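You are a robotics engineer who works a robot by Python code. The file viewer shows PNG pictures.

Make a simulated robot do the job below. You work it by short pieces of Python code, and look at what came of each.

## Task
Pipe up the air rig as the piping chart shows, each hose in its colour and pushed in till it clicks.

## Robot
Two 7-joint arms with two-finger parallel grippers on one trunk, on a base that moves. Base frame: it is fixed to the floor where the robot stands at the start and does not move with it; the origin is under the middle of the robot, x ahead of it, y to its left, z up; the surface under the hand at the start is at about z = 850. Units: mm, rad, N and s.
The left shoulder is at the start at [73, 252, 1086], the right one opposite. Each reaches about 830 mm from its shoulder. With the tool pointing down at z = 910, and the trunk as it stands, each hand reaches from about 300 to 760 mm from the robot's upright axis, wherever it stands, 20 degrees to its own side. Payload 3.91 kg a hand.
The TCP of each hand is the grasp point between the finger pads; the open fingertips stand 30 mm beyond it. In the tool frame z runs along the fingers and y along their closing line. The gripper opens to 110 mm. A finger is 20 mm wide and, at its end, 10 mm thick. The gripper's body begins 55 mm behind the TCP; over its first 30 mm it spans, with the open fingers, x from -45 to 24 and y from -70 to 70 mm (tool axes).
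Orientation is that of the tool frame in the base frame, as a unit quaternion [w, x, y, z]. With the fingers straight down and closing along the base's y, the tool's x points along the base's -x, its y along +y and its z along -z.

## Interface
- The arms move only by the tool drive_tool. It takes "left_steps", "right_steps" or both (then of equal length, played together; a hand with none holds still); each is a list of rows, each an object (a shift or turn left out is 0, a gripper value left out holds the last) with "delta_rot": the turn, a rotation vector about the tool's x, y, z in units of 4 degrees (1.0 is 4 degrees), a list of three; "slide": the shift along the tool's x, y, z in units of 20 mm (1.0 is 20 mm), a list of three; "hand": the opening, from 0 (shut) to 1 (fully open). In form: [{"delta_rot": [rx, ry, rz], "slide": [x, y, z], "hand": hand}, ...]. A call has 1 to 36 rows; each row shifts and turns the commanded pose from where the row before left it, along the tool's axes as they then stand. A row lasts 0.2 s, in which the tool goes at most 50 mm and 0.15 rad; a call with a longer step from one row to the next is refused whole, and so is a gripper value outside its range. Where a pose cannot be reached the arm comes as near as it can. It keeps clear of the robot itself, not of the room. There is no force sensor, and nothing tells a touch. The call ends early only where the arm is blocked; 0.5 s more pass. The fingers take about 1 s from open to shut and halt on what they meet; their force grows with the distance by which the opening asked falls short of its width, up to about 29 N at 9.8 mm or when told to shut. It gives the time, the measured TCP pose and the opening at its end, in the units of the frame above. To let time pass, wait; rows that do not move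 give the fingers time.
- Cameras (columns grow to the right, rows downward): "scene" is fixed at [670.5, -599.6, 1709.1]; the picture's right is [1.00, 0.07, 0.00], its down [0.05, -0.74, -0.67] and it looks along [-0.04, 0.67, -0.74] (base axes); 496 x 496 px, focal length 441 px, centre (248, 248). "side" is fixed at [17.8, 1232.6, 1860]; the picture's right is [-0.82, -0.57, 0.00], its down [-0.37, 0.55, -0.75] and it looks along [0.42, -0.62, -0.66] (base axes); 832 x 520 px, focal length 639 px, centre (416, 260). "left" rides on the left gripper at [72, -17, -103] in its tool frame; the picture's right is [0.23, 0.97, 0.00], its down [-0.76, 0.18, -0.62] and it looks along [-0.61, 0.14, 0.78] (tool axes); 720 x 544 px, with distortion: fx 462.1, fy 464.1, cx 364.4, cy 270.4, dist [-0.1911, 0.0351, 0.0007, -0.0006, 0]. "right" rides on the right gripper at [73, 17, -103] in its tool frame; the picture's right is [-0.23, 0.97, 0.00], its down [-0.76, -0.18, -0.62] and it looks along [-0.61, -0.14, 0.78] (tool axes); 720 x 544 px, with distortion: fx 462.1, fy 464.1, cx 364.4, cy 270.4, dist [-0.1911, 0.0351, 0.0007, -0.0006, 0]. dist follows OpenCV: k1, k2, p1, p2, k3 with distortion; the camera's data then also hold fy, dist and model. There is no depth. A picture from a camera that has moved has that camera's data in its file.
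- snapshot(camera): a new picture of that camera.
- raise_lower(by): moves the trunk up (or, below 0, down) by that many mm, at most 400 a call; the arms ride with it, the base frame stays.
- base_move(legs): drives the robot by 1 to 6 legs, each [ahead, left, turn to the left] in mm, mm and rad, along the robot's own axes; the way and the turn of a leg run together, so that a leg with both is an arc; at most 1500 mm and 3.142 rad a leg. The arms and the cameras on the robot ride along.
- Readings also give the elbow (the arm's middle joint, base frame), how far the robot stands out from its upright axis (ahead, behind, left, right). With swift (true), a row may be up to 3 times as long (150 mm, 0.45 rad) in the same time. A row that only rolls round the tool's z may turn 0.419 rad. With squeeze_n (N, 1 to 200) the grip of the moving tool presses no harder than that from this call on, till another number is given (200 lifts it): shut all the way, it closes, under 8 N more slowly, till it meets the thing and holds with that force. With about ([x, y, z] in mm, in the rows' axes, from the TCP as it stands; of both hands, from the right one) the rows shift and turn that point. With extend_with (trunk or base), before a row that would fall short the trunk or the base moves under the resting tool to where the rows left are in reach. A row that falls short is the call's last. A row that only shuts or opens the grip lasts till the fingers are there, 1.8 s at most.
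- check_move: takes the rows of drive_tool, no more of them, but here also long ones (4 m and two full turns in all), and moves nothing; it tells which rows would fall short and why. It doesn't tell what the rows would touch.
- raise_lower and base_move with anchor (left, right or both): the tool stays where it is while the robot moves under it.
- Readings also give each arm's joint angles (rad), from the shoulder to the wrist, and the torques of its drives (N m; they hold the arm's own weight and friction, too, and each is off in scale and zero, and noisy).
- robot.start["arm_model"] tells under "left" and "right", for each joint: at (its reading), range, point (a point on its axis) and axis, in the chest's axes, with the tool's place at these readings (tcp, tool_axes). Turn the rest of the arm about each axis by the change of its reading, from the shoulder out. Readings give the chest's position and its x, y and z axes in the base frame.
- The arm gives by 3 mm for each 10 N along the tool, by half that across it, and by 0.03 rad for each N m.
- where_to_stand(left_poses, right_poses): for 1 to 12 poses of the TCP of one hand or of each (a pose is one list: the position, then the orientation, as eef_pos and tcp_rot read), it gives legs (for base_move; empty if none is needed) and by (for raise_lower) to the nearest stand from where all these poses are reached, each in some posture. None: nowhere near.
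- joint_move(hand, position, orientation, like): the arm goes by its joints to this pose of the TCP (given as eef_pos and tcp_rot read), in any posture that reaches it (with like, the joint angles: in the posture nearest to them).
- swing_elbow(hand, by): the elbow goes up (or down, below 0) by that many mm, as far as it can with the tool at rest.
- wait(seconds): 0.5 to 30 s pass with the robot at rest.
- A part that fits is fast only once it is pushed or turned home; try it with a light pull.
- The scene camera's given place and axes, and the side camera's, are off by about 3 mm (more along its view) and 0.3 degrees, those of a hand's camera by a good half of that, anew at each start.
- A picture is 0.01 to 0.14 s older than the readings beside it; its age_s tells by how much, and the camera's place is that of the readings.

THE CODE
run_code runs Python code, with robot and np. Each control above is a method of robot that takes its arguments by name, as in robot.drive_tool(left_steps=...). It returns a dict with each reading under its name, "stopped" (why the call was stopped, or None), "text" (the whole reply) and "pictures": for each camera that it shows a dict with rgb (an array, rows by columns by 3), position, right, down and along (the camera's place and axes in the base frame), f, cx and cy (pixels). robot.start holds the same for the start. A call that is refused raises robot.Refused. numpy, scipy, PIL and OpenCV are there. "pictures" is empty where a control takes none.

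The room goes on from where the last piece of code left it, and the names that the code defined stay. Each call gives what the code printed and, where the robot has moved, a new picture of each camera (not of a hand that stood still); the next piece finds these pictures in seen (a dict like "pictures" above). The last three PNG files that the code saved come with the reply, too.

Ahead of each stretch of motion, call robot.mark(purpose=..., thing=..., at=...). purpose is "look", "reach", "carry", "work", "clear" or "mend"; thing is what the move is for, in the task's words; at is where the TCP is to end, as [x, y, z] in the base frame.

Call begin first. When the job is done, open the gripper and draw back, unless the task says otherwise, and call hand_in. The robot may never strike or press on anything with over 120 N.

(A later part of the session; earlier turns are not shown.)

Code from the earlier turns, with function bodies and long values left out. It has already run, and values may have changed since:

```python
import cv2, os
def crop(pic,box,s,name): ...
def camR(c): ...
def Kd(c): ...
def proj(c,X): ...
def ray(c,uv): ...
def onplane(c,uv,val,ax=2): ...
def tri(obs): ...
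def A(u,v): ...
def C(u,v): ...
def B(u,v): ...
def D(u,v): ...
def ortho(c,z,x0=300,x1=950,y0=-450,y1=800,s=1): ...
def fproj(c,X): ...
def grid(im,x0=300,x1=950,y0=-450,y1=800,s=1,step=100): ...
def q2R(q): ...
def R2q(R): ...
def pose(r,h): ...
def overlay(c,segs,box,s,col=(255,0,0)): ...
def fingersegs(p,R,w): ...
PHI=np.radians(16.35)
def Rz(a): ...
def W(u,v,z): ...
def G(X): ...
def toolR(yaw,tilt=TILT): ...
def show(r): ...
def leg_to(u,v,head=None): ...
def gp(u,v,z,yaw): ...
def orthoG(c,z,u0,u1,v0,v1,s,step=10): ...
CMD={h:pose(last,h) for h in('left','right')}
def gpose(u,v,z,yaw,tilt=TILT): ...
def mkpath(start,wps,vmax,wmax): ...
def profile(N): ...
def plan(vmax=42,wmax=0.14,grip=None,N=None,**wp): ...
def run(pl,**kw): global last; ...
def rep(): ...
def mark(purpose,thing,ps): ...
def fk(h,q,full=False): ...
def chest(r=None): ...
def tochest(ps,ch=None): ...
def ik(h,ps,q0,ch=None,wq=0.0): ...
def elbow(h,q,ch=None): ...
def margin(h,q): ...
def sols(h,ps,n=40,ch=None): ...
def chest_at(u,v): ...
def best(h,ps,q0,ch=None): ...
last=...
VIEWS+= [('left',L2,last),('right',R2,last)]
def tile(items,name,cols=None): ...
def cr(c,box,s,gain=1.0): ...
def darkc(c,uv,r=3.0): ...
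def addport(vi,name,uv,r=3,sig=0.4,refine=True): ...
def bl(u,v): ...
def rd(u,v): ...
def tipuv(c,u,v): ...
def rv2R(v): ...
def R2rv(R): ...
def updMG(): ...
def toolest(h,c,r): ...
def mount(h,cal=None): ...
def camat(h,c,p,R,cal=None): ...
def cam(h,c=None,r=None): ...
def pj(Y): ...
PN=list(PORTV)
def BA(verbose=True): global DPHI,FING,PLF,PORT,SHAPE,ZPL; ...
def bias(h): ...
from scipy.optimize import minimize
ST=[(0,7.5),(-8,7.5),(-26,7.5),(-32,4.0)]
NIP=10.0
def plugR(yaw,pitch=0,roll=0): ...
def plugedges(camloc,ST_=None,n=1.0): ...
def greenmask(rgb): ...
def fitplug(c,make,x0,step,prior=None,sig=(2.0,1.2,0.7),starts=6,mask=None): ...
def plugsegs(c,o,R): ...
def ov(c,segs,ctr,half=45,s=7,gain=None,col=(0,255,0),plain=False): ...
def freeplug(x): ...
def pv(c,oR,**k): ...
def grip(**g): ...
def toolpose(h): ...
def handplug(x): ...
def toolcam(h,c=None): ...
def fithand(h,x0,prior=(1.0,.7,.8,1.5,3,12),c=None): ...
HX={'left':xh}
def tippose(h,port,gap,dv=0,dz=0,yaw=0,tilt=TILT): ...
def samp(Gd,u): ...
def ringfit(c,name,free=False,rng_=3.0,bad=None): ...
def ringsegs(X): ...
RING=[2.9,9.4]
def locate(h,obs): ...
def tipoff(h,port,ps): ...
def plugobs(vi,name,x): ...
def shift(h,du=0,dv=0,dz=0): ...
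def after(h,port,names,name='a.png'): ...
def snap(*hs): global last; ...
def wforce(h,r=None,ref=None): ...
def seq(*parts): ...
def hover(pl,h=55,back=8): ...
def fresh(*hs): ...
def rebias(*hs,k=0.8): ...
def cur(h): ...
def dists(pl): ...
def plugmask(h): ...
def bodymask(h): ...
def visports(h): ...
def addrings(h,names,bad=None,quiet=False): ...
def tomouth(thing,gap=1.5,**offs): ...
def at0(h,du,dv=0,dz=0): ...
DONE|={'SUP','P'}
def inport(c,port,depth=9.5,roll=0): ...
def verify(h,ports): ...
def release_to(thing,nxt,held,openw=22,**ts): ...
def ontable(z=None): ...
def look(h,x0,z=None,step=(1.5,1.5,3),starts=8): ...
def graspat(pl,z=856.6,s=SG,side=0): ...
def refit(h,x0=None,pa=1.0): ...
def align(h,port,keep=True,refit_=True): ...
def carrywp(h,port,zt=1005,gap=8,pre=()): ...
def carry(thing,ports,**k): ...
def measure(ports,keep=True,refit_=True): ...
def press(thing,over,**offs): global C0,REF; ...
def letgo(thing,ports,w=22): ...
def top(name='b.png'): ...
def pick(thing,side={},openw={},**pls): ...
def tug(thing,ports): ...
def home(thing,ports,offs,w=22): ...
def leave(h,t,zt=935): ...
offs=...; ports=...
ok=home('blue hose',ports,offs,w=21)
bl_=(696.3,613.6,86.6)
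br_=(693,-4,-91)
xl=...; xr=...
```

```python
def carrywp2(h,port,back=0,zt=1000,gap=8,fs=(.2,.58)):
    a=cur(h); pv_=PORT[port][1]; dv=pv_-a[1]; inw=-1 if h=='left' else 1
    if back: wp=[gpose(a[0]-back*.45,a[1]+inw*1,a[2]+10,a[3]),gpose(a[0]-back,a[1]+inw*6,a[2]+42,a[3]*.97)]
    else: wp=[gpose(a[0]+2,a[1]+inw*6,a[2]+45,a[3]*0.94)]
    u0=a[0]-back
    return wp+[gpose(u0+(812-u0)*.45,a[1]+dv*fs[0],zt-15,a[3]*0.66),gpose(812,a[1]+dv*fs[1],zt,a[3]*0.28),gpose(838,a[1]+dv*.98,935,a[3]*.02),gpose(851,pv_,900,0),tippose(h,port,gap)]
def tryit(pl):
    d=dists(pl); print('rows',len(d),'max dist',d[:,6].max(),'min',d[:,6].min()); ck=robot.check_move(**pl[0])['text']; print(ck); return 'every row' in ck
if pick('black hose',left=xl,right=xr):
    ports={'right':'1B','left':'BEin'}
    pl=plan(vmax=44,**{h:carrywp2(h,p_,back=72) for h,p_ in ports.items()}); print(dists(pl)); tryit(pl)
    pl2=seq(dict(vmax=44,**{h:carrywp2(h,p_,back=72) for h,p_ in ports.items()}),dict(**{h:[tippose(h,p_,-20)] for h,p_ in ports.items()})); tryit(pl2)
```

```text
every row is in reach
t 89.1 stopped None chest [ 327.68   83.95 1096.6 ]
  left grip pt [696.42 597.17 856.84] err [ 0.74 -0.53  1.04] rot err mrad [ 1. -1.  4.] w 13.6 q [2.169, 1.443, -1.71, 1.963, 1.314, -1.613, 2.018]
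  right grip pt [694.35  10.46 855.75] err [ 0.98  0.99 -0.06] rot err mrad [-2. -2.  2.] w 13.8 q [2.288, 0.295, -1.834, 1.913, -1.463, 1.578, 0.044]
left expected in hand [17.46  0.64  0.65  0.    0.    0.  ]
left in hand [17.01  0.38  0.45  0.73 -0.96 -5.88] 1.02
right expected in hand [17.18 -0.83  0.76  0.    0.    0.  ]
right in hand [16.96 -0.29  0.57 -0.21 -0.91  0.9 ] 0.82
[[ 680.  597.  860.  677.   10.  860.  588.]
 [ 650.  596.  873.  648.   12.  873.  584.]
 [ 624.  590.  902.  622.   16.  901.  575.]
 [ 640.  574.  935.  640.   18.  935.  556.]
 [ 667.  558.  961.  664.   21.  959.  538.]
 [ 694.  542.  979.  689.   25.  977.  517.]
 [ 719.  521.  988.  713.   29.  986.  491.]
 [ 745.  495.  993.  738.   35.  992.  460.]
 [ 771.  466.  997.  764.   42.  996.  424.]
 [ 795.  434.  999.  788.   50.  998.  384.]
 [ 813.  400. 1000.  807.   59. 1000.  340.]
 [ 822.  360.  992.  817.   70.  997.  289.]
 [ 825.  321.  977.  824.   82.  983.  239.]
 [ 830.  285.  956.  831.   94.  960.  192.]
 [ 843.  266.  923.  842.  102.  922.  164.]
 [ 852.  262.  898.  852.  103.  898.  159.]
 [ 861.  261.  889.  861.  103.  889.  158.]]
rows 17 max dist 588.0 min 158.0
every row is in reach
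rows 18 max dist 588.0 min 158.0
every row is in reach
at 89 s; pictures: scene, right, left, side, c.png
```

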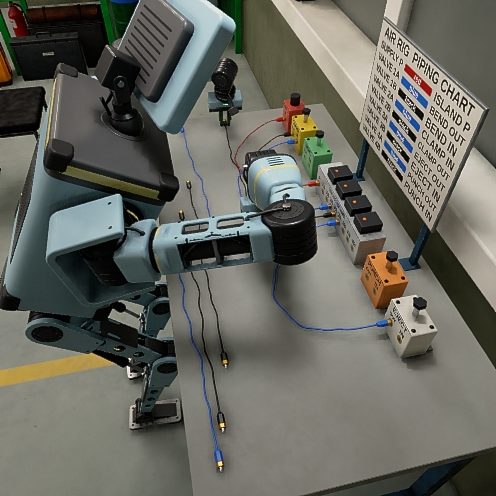

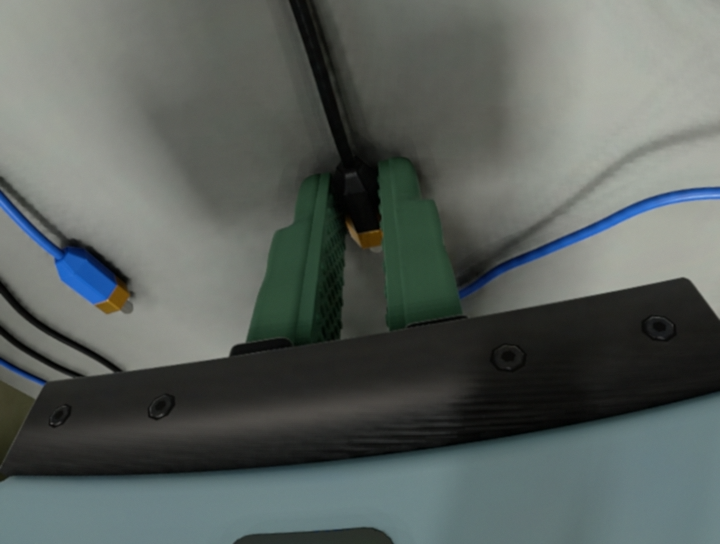

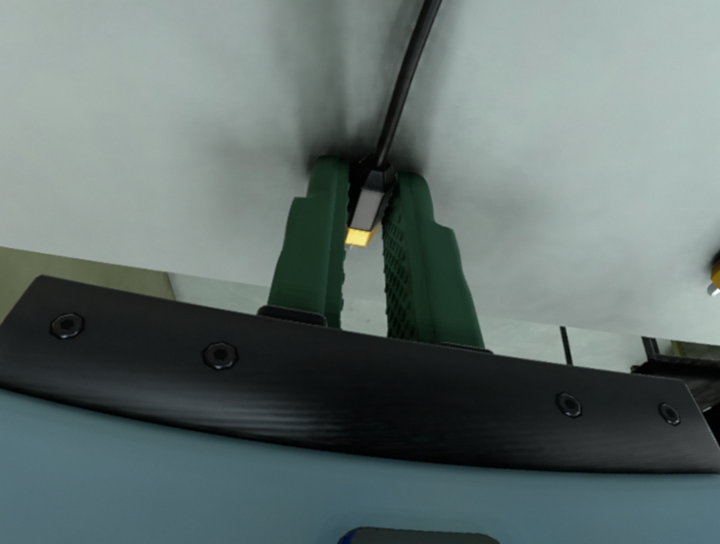

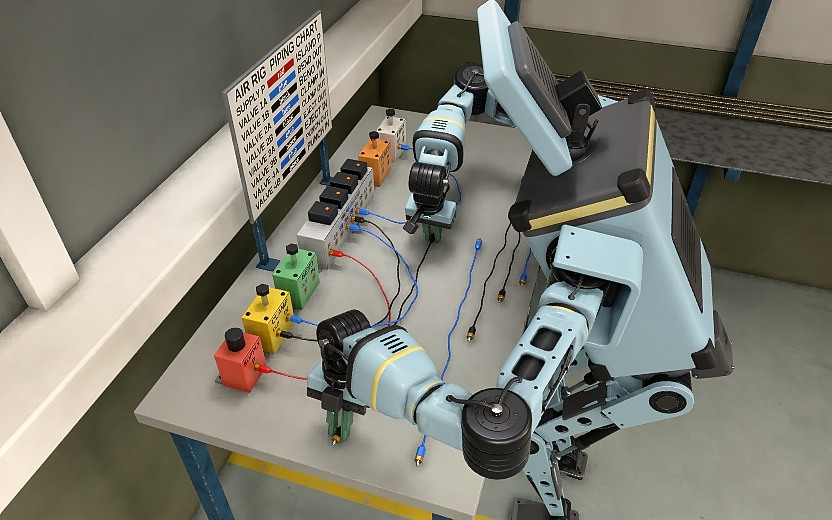

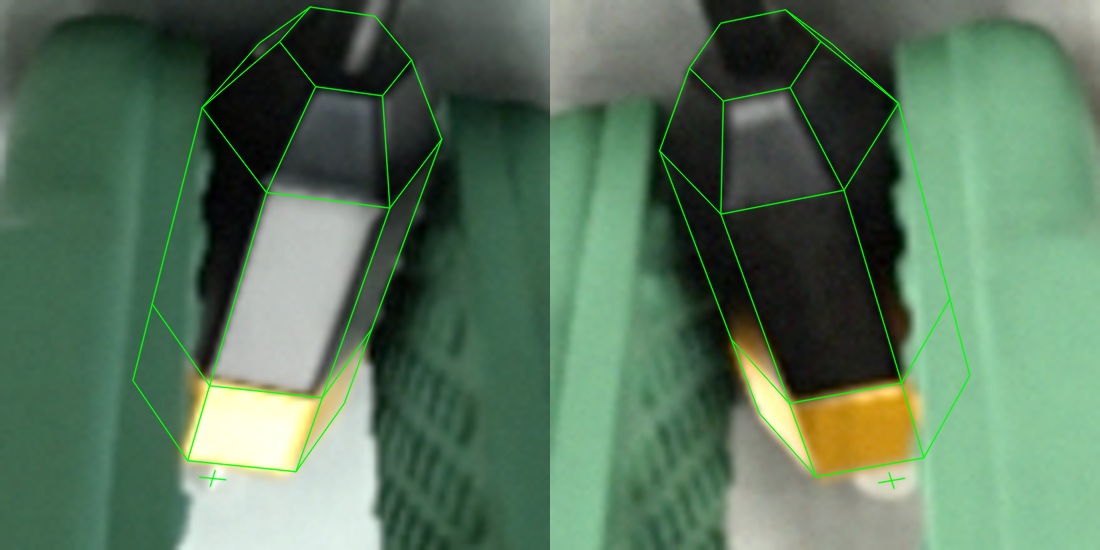

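```python
pl=plan(vmax=42,**{h:carrywp2(h,p_,back=78) for h,p_ in ports.items()})
if tryit(pl):
    mark('carry','black hose',pl[1]['right']); run(pl); fresh(*ports); offs=measure(ports)
```

```text
rows 17 max dist 588.0 min 158.0
every row is in reach
t 93.1 stopped None chest [ 327.29   85.11 1096.6 ]
  left grip pt [862.31 261.74 889.25] err [1.47 0.39 0.17] rot err mrad [ 2. -2.  2.] w 13.6 q [2.176, 0.63, -1.623, 1.696, 1.393, -1.426, 1.073]
  right grip pt [860.33 102.43 889.84] err [-0.53 -0.63  0.9 ] rot err mrad [ 3.  0. -2.] w 13.8 q [2.234, 0.136, -1.703, 1.391, -1.681, 1.4, -1.854]
right in hand [16.87 -0.36  0.41 -0.41 -1.55 -0.06] at grasp [16.96 -0.29  0.57 -0.21 -0.91  0.9 ] 0.85
  right rings: 1A[-0.5  0.8] q2.3 v1.0/0.8; 1B[-0.7  0.8] q1.8 v0.4/0.4; 3B[-0.7  0.7] q1.9 v1.0/1.0; 4A[-0.8  0.6] q1.8 v1.0/1.0
 locate [ 0.1   0.47 -0.79] [-0.02  0.28  0.77] res 0.42
right 1B tip offset (u,v,z) [-8.07 -0.67  0.33] yaw -0.5 pitch -1.5
  tool-cmd [ 0.   -0.61  0.57]
left in hand [16.96  0.46  0.3   0.81 -1.38 -2.94] at grasp [17.01  0.38  0.45  0.73 -0.96 -5.88] 0.54
  left rings: BEout[-0.4  2.1] q2.0 v0.0/0.3 SKIP; BEin[0.2 1.9] q2.4 v0.5/0.1; 1A[1.  1.8] q1.8 v1.0/1.0
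 locate [-0.83 -0.25 -0.97] [ 0.1   0.61 -0.46] res 0.39
left BEin tip offset (u,v,z) [-7.62 -0.85 -0.84] yaw 0.9 pitch -1.3
  tool-cmd [ 0.42 -1.07 -0.64]
at 93 s; pictures: scene, right, left, side, a.png
```

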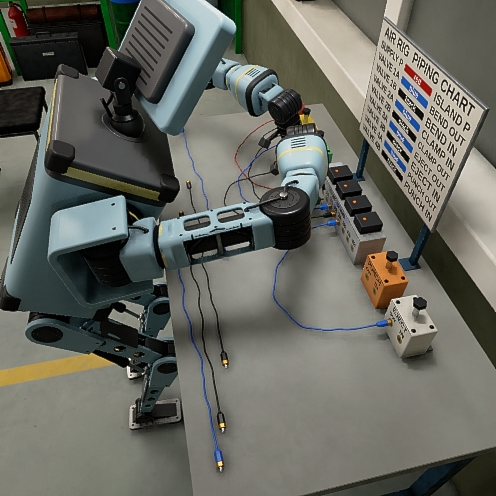

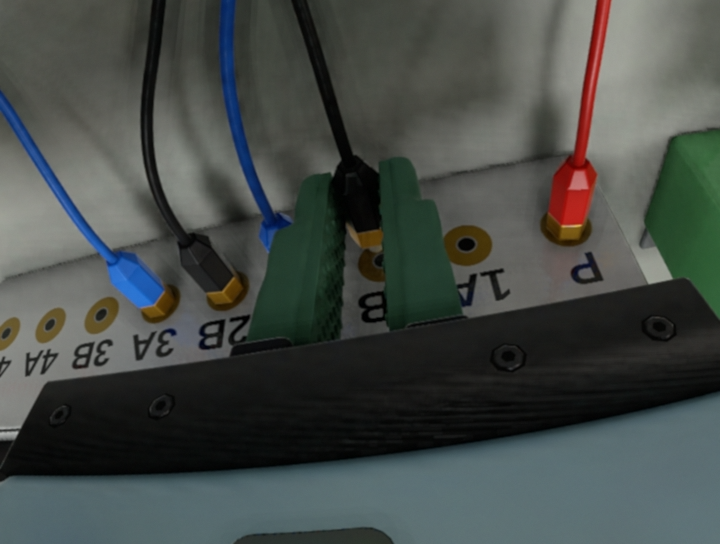

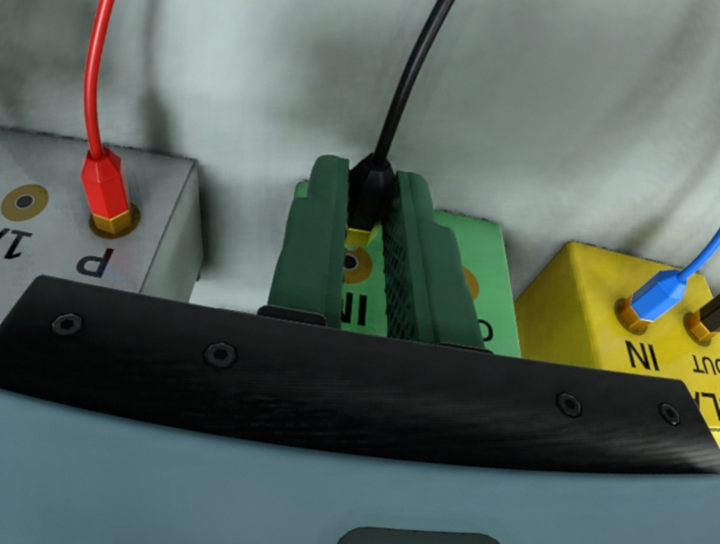

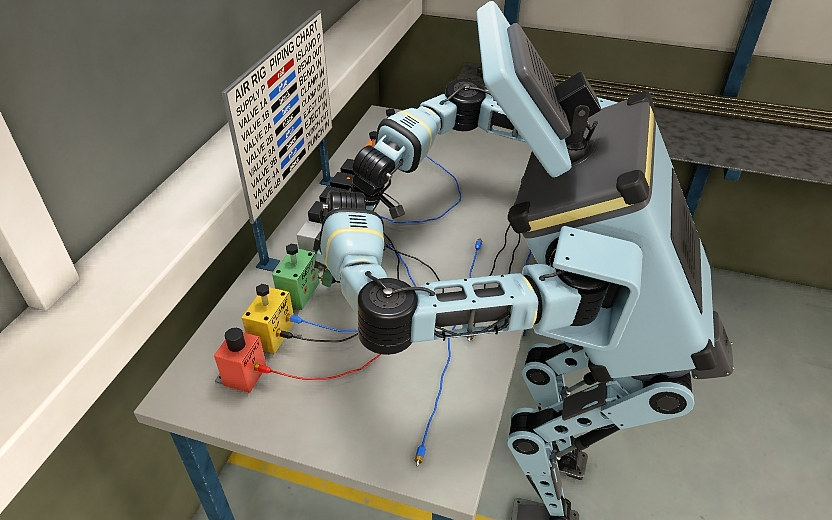

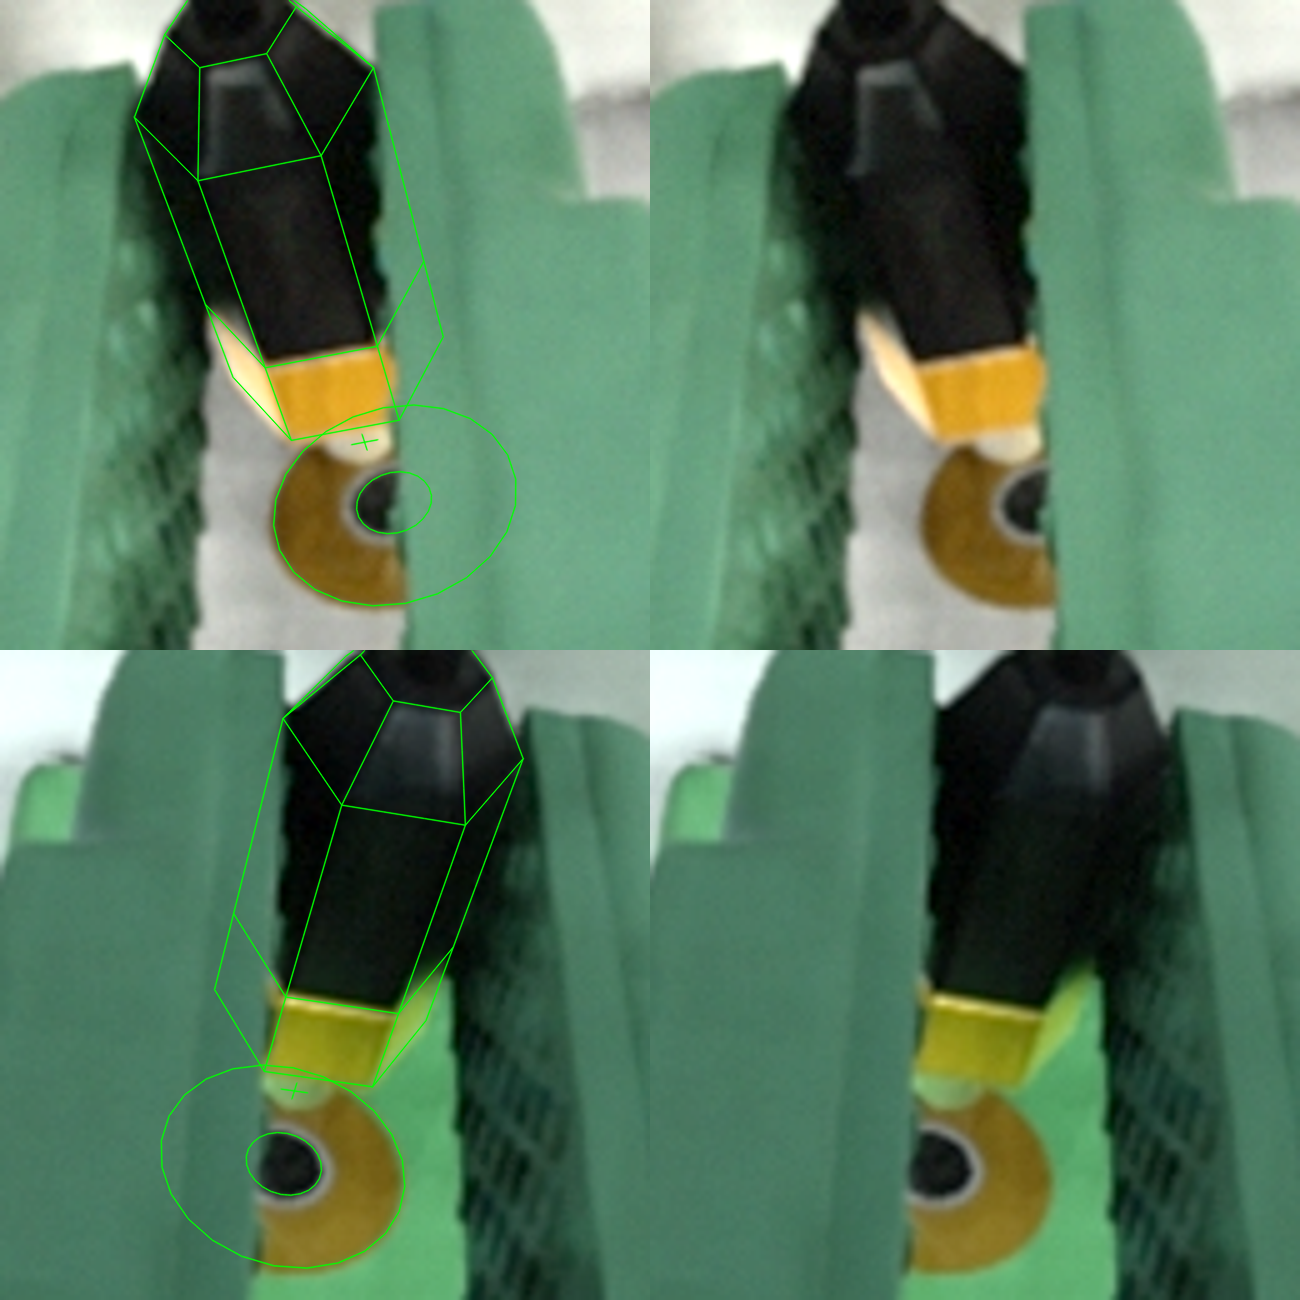

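```python
def fingermask(h):
    tc=toolcam(h); w=last[h+'_gripper_width']/2+0.7; m=np.zeros((544,720),np.uint8)
    for sg in(-1,1):
        for z0,z1,th in((-50,12,17),(10,30.2,10.5)):
            X=np.array([[x,sg*y,z] for x in(-10,10) for y in(w,w+th) for z in np.linspace(z0,z1,4)],float)
            cv2.fillConvexPoly(m,cv2.convexHull(np.round(fproj(tc,X)-.5).astype(np.int32)),1)
    return m.astype(bool)
_gm=greenmask
FM={}
def ringfit(c,name,free=False,rng_=3.0,bad=None):
    an=np.linspace(0,2*np.pi,72,endpoint=False); circ=np.stack([0*an,np.cos(an),np.sin(an)],1); Z=Rz(PHI); Rc=camR(c); P0=PORT[name]
    I=np.sqrt(c['rgb'].astype(np.float32)+4); gm=bad
    ok=cv2.GaussianBlur((~cv2.dilate(gm.astype(np.uint8),np.ones((5,5))).astype(bool)).astype(np.float32),(0,0),1)
    Bl=cv2.GaussianBlur(I,(0,0),0.9); Gd=np.concatenate([cv2.Sobel(Bl,cv2.CV_32F,1,0)/8,cv2.Sobel(Bl,cv2.CV_32F,0,1)/8,ok[...,None]],2)
    def sc(x,vis=False):
        tot=0; vs=[]
        for k,r in enumerate(RING):
            X=P0+[0,x[0],x[1]]+r*circ; u=pj((X@Z.T-c['position'])@Rc.T); d=np.roll(u,-1,0)-np.roll(u,1,0); n=np.stack([d[:,1],-d[:,0]],1); n/=np.linalg.norm(n,axis=1)[:,None]; n*=np.sign(((u-u.mean(0))*n).sum())
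            g=samp(Gd,u-.5); gn=g[:,:3]*n[:,:1]+g[:,3:6]*n[:,1:]; w=g[:,6]*(u[:,0]>1)*(u[:,0]<719)*(u[:,1]>1); vs.append(w.mean())
            m=np.clip(gn.sum(1)/1.7,0,None) if k==0 else np.sqrt(3*((gn-gn.mean(1,keepdims=True))**2).sum(1)+.3*(gn**2).sum(1))
            tot+=(w*np.log1p(m)).mean()
        return vs if vis else -tot
    gs=[np.array([a,b]) for a in np.arange(-rng_,rng_+.01,.5) for b in np.arange(-rng_,rng_+.01,.5)]
    x0=min(gs,key=sc); r=minimize(sc,x0,method='Nelder-Mead',options=dict(initial_simplex=np.vstack([x0,x0+np.eye(2)*.3]),xatol=.01,fatol=1e-5))
    return r.x,-r.fun,sc(r.x,True),fproj(c,Z@(P0+[0,r.x[0],r.x[1]]))[0]
def seatedmask(h):
    c=cam(h); m=np.zeros((544,720),np.uint8); an=np.radians(np.arange(12)*30)
    for n in DONE:
        X=np.array([W(*(PORT[n]+[s,(r+.3)*np.cos(a),(r+.3)*np.sin(a)])) for s,r in ST for a in an]); uv=fproj(c,X)
        if uv.min()>-300: cv2.fillConvexPoly(m,cv2.convexHull(np.round(uv-.5).astype(np.int32)),1)
    return m.astype(bool)
def addrings(h,names,bad=None,quiet=False):
    vi=len(VIEWS)-1
    while VIEWS[vi][0]!=h: vi-=1
    c=cam(*VIEWS[vi]); out=[]; txt=[]; bad=fingermask(h)|seatedmask(h)|(bad if bad is not None else False)
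    for n in names:
        x,s,vs,uv=ringfit(c,n,rng_=2.5,bad=bad); q=s/(sum(vs)/2+1e-6)
        good=q>1.45 and (sum(vs)>.6 or (n in DONE and vs[1]>.33)) and np.abs(x).max()<3
        if good or n not in DONE: txt.append(f"{n}{x.round(1)} q{q:.1f} v{vs[0]:.1f}/{vs[1]:.1f}"+('' if good else ' SKIP'))
        if good: out.append((vi,n,uv,0.3 if min(vs)>.7 else 0.5 if vs[0]>.3 else 0.8))
    if not quiet: print(' ',h,'rings:','; '.join(txt))
    return out
def visports(h):
    c=cam(h); out=[]; bm=bodymask(h)
    for n in PN:
        X=W(*PORT[n]); uv=fproj(c,X)[0]
        if 12<uv[0]<708 and 12<uv[1]<500 and np.linalg.norm(X-c['position'])<330 and not bm[int(uv[1]),int(uv[0])]: out.append(n)
    return out
def nearfinger(h):
    return fingermask(h)&_gm(seen[h]['rgb'])
def fithand(h,x0,prior=(1.0,.7,.8,1.5,3,12),c=None):
    tc=toolcam(h,c); x,s=fitplug(tc,handplug,x0,[.4,.4,.4,1,1,3],prior=np.array(prior),sig=(1.3,0.8),starts=4,mask=nearfinger(h)); return x,s,tc
def inport(c,port,depth=9.5,roll=0,h=None):
    mk=lambda x:(W(*(PORT[port]+[x[0]-NIP,x[1],x[2]])),plugR(np.degrees(PHI)+x[3],x[4],x[5]))
    x,s=fitplug(c,mk,[depth,0,0,0,0,roll],[.7,.4,.4,1,1,3],prior=np.array([4,.5,.25,2,1.5,20]),mask=None if h is None else nearfinger(h)); print(port,'depth,v,z,yaw,pitch,roll',x,round(s,2)); o=mk(x)
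    return ov(c,plugsegs(c,*o)+ringsegs(PORT[port]),o[0]-8*o[1][:,0],half=50,s=6),ov(c,[],o[0]-8*o[1][:,0],half=50,s=6)
def letgo(thing,ports,w=22):
    mark('clear',thing,CMD[list(ports)[0]]); run(seq(('grip',{h:w for h in ports}))); DONE.update(ports.values()); fresh(*ports); ims=[]
    for h,p_ in ports.items():
        obs=addrings(h,visports(h),bodymask(h),quiet=True); ps=locate(h,obs) if obs else toolpose(h)
        ims+=list(inport(camat(h,seen[h],*ps),p_,9.5,HX[h][5],h))
    tile(ims,'a.png',2)
offs=measure(ports,False)
obs=addrings('right',visports('right'),bodymask('right')|plugmask('right'),quiet=True); c=camat('right',seen['right'],*locate('right',obs))
tile(list(inport(c,'2B',roll=4))+list(inport(c,'3A'))+list(inport(c,'P',roll=10)),'c.png',2)
```

```text
right in hand [16.91 -0.36  0.38 -0.43 -1.48 -0.1 ] at grasp [16.96 -0.29  0.57 -0.21 -0.91  0.9 ] 0.85
  right rings: P[-0.4  0.9] q1.8 v0.0/0.6; 1A[-0.3  0.8] q2.3 v0.7/0.6; 1B[-0.7  0.8] q1.8 v0.4/0.4; 2B[-0.7  0.9] q1.9 v0.0/0.4; 3A[0.1 1. ] q1.8 v0.0/0.5; 3B[-0.7  0.7] q1.9 v1.0/1.0; 4A[-0.8  0.6] q1.8 v1.0/1.0
 locate [ 0.1   0.45 -0.81] [-0.05  0.28  0.73] res 0.6
right 1B tip offset (u,v,z) [-8.03 -0.71  0.29] yaw -0.5 pitch -1.4
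  tool-cmd [ 0.   -0.64  0.56]
left in hand [17.05  0.46  0.15  0.79 -1.14 -4.64] at grasp [17.01  0.38  0.45  0.73 -0.96 -5.88] 0.86
  left rings: BEout[0.9 1.4] q0.6 v0.0/0.0 SKIP; BEin[0.1 1.9] q2.2 v0.6/0.4; P[0.8 1.8] q1.9 v0.0/0.6; 1A[1.  1.8] q1.8 v1.0/1.0
 locate [-0.91 -0.2  -0.96] [-0.08  0.57 -0.35] res 0.33
left BEin tip offset (u,v,z) [-7.61 -0.81 -0.94] yaw 0.9 pitch -1.1
  tool-cmd [ 0.34 -1.03 -0.63]
 locate [ 0.1   0.45 -0.81] [-0.05  0.28  0.73] res 0.6
2B depth,v,z,yaw,pitch,roll [ 9.54 -0.82  0.08 -0.09  0.09 -2.51] 1.26
3A depth,v,z,yaw,pitch,roll [ 9.94 -0.18  0.02  0.36 -0.31 -1.18] 1.48
P depth,v,z,yaw,pitch,roll [10.09  0.01 -0.05 -0.43 -0.67  6.41] 1.6
at 93 s; pictures: a.png, c.png
```

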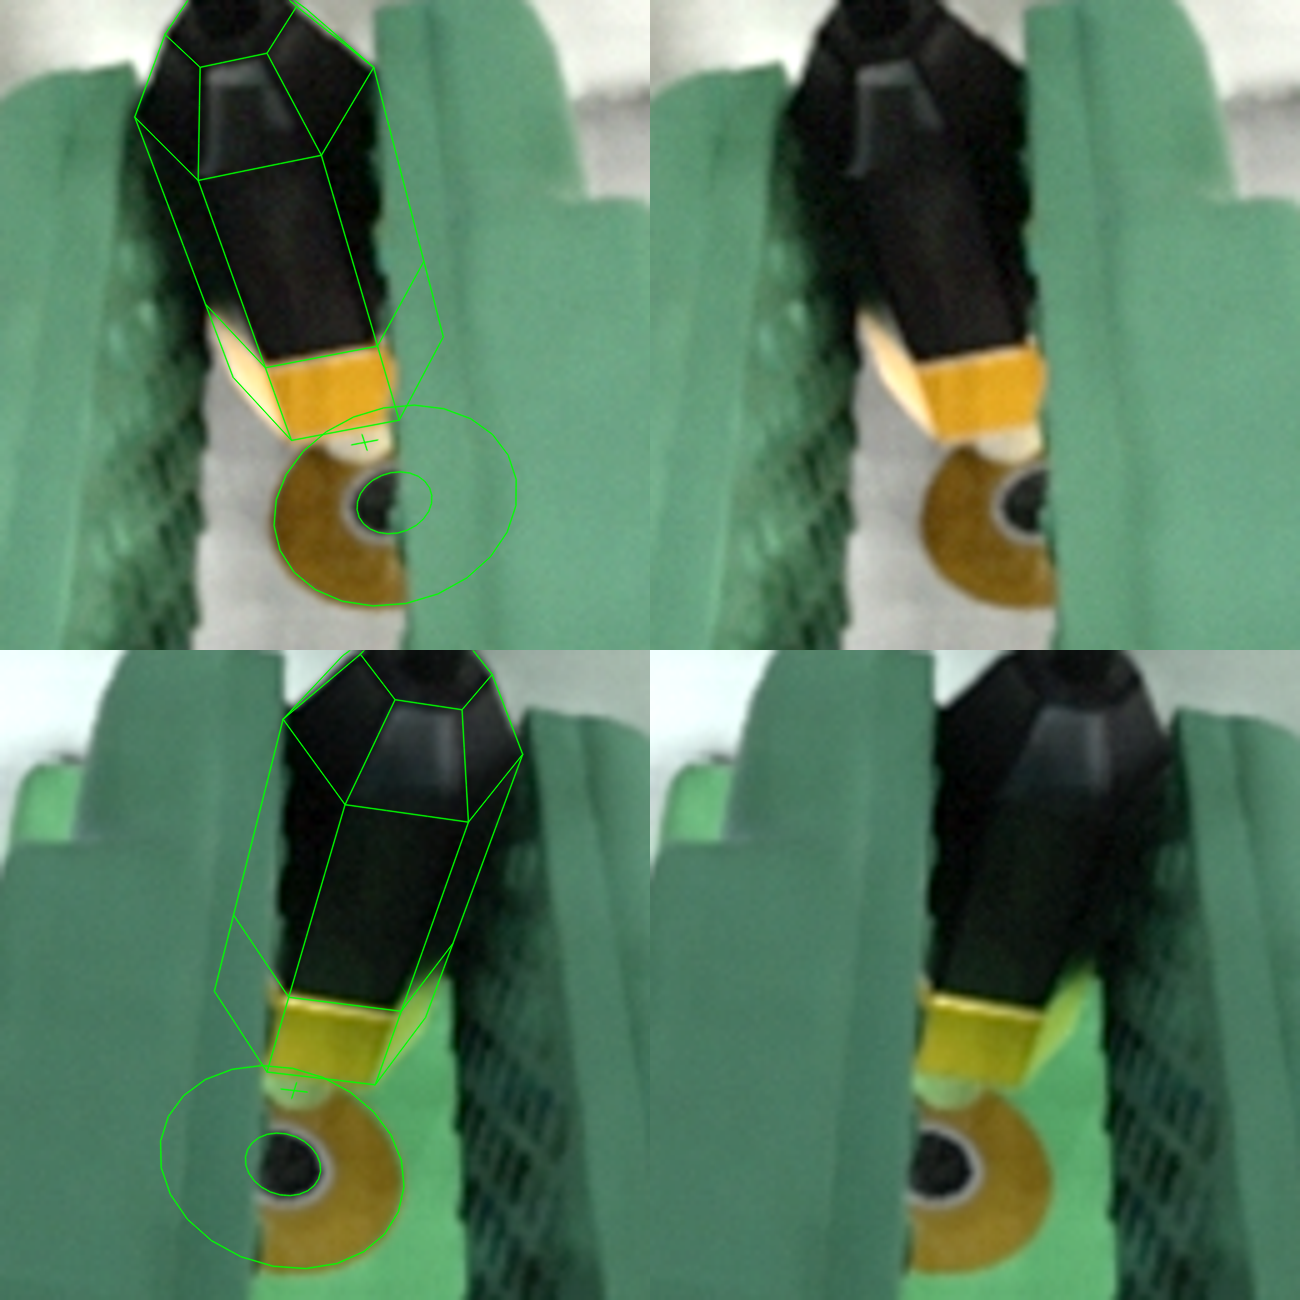

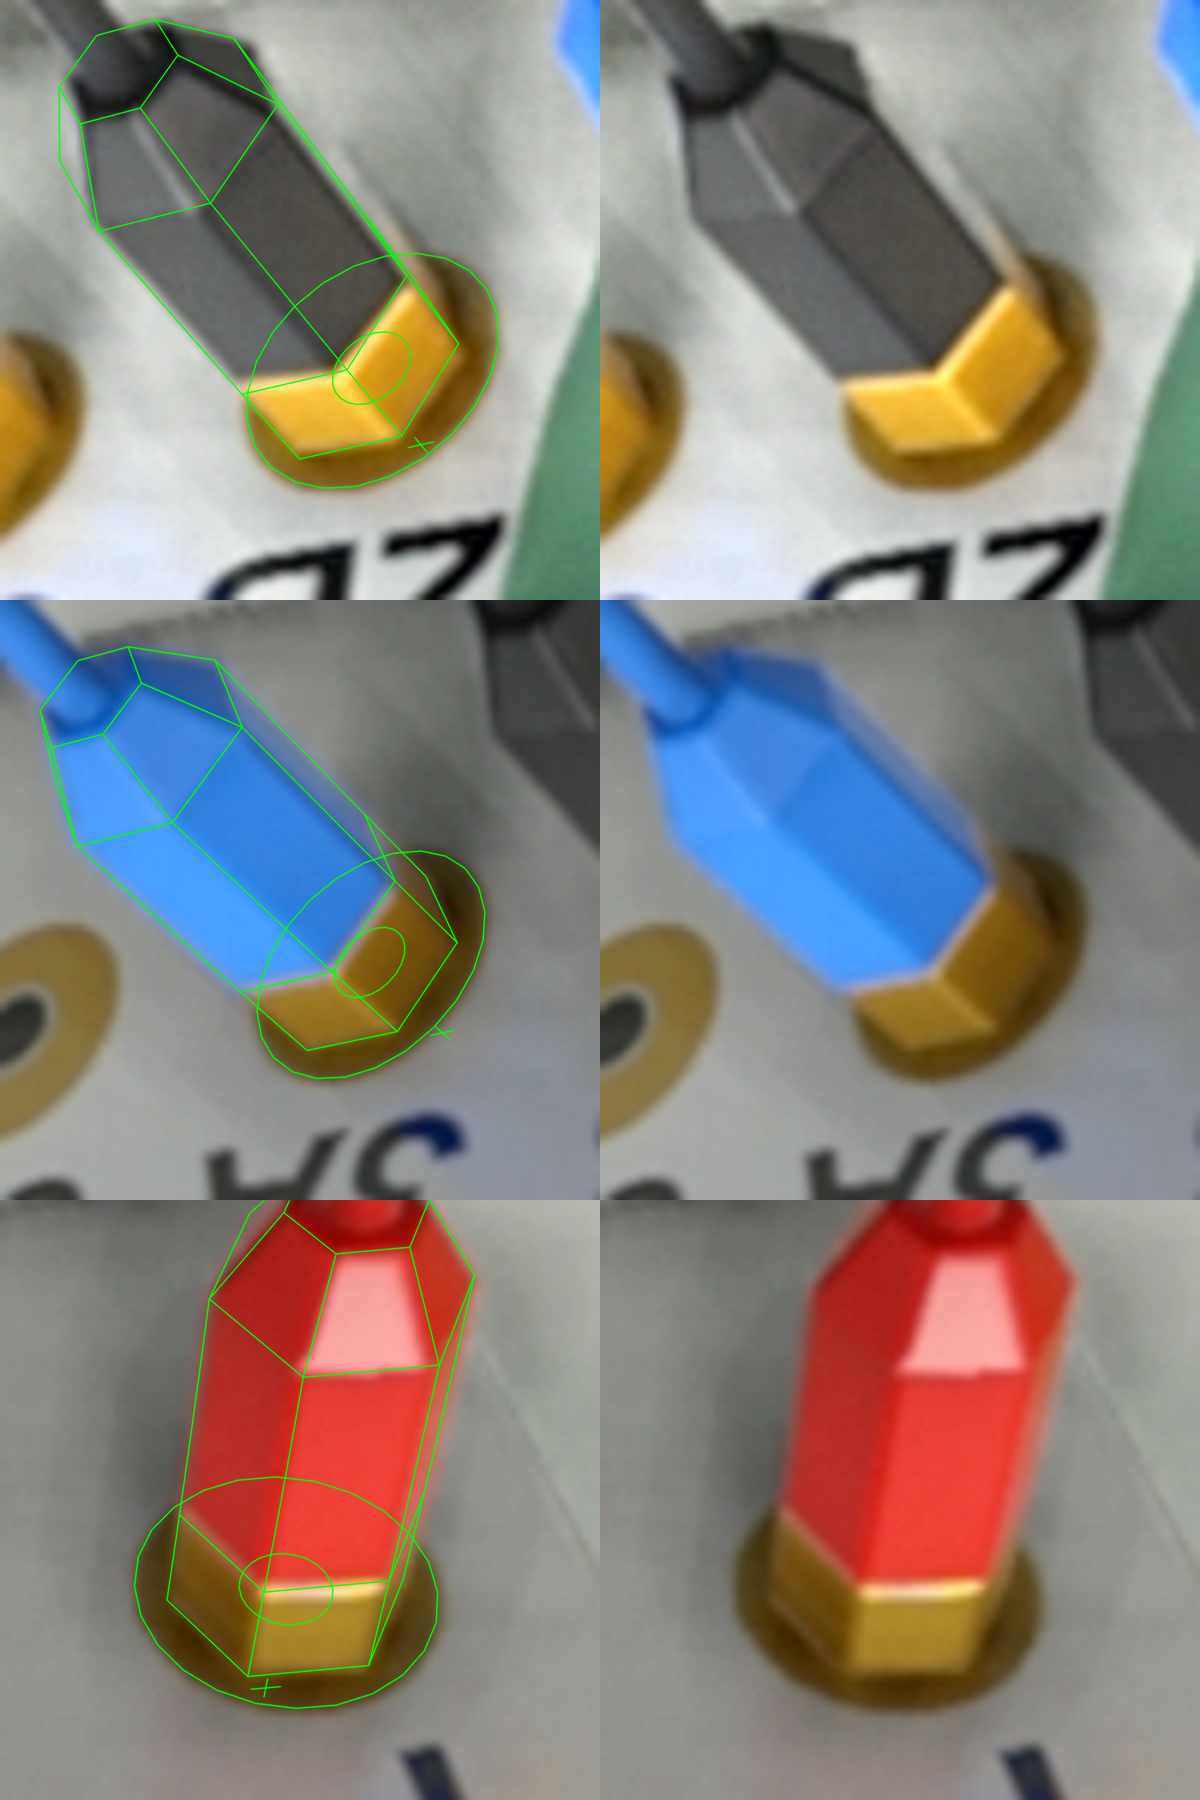

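```python
offs['left'][2]-=0.25
ok=home('black hose',ports,offs,w=21)
```

```text
t 95.1 stopped None chest [ 324.05   84.7  1096.3 ]
  left grip pt [879.13 261.83 889.03] err [-9.26 -0.93 -0.52] rot err mrad [ 9. 15. -1.] w 13.6 q [2.164, 0.585, -1.614, 1.578, 1.41, -1.429, 0.993]
  right grip pt [880.2  102.22 889.09] err [-8.52 -0.98  1.19] rot err mrad [-6. 22. -5.] w 13.8 q [2.217, 0.093, -1.698, 1.25, -1.655, 1.407, -1.955]
force {'right': 18.8, 'left': 20.2}
right in hand [16.93 -0.29  0.33 -0.29 -2.28  1.72] at grasp [16.96 -0.29  0.57 -0.21 -0.91  0.9 ] 0.87
  right rings: P[-1.1  1.8] q1.8 v0.0/0.6; 1A[-0.8  1.6] q2.3 v1.0/0.6; 1B[-0.1  2.5] q0.8 v0.0/0.2 SKIP; 2B[0.  1.7] q1.8 v0.0/0.5; 3A[0.4 1.6] q1.9 v0.0/0.5; 3B[0.  1.6] q1.8 v1.0/1.0; 4A[0.1 1.5] q1.7 v1.0/1.0
 locate [-0.67  0.63 -0.91] [0.31 0.45 0.73] res 0.46
right 1B tip offset (u,v,z) [10.72 -0.44 -1.21] yaw -0.5 pitch -3.5
  tool-cmd [-9.07 -0.55  0.9 ]
left in hand [17.02  0.53  0.3   0.65 -0.87 -1.1 ] at grasp [17.01  0.38  0.45  0.73 -0.96 -5.88] 0.79
  left rings: BEout[0.7 0.9] q2.4 v0.6/0.5; BEin[-0.1  1.9] q1.3 v0.0/0.2 SKIP; P[1.2 1.1] q1.9 v0.0/0.6
 locate [-0.39 -0.79 -0.52] [-0.09  0.18 -0.54] res 0.38
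left BEin tip offset (u,v,z) [10.87  0.37 -1.3 ] yaw 0.5 pitch -1.7
  tool-cmd [-8.75 -1.19 -1.25]
t 95.8 stopped None chest [ 329.51   84.14 1095.7 ]
  left grip pt [879.65 262.7  887.4 ] err [ 2.19  0.14 -2.32] rot err mrad [ 2. -8. -4.] w 13.6 q [2.164, 0.607, -1.611, 1.627, 1.384, -1.421, 1.025]
  right grip pt [879.07 103.02 889.23] err [ 1.79 -0.38  1.19] rot err mrad [ 1.  0. -4.] w 13.8 q [2.224, 0.11, -1.7, 1.302, -1.677, 1.396, -1.913]
force {'right': -0.7, 'left': -5.7}
  right rings: P[0.1 0.4] q1.8 v0.0/0.6; 1A[0.3 0.2] q2.4 v1.0/0.6; 1B[0.6 1.1] q0.9 v0.0/0.2 SKIP; 2B[0.2 0.6] q1.8 v0.0/0.6; 3A[0.5 0.6] q1.8 v0.0/0.5; 3B[0.1 0.3] q1.8 v1.0/1.0; 4A[0.1 0.3] q1.7 v1.0/1.0
 locate [ 0.04 -0.2  -0.33] [0.21 0.13 0.11] res 0.43
right 1B tip offset (u,v,z) [10.43 -0.36 -0.92] yaw -0.6 pitch -2.4
  tool-cmd [ 2.08 -0.6   0.5 ]
  left rings: BEout[ 0.9 -0.4] q2.5 v0.6/0.5; BEin[-0.   0.6] q1.4 v0.0/0.2 SKIP; P[0.8 0.2] q1.9 v0.0/0.6
 locate [ 0.12 -0.67  0.07] [ 0.36  0.06 -0.8 ] res 0.5
left BEin tip offset (u,v,z) [10.9  0.4 -1.3] yaw 0.4 pitch -0.4
  tool-cmd [ 2.22 -0.94 -2.04]
t 96.7 stopped None chest [ 327.16   85.36 1095.3 ]
  left grip pt [875.53 262.1  889.23] err [-1.67 -0.6  -0.42] rot err mrad [ 8.  1. -3.] w 20.8 q [2.166, 0.607, -1.611, 1.627, 1.393, -1.428, 1.021]
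  right grip pt [877.35 103.38 890.55] err [ 0.   -0.07  2.49] rot err mrad [ 3. -2. -4.] w 20.7 q [2.224, 0.11, -1.698, 1.304, -1.677, 1.396, -1.913]
 locate [-0.62  0.26 -0.75] [0.39 0.45 0.04] res 0.37
1B depth,v,z,yaw,pitch,roll [10.69 -0.13 -0.01  0.09 -1.12  1.02] 1.35
 locate [-0.06 -0.21 -0.3 ] [-0.    0.09 -0.01] res 0.32
BEin depth,v,z,yaw,pitch,roll [ 9.46  0.08 -0.12  0.27 -0.26 -0.38] 1.33
at 97 s; pictures: scene, right, left, side, b.png, a.png
```

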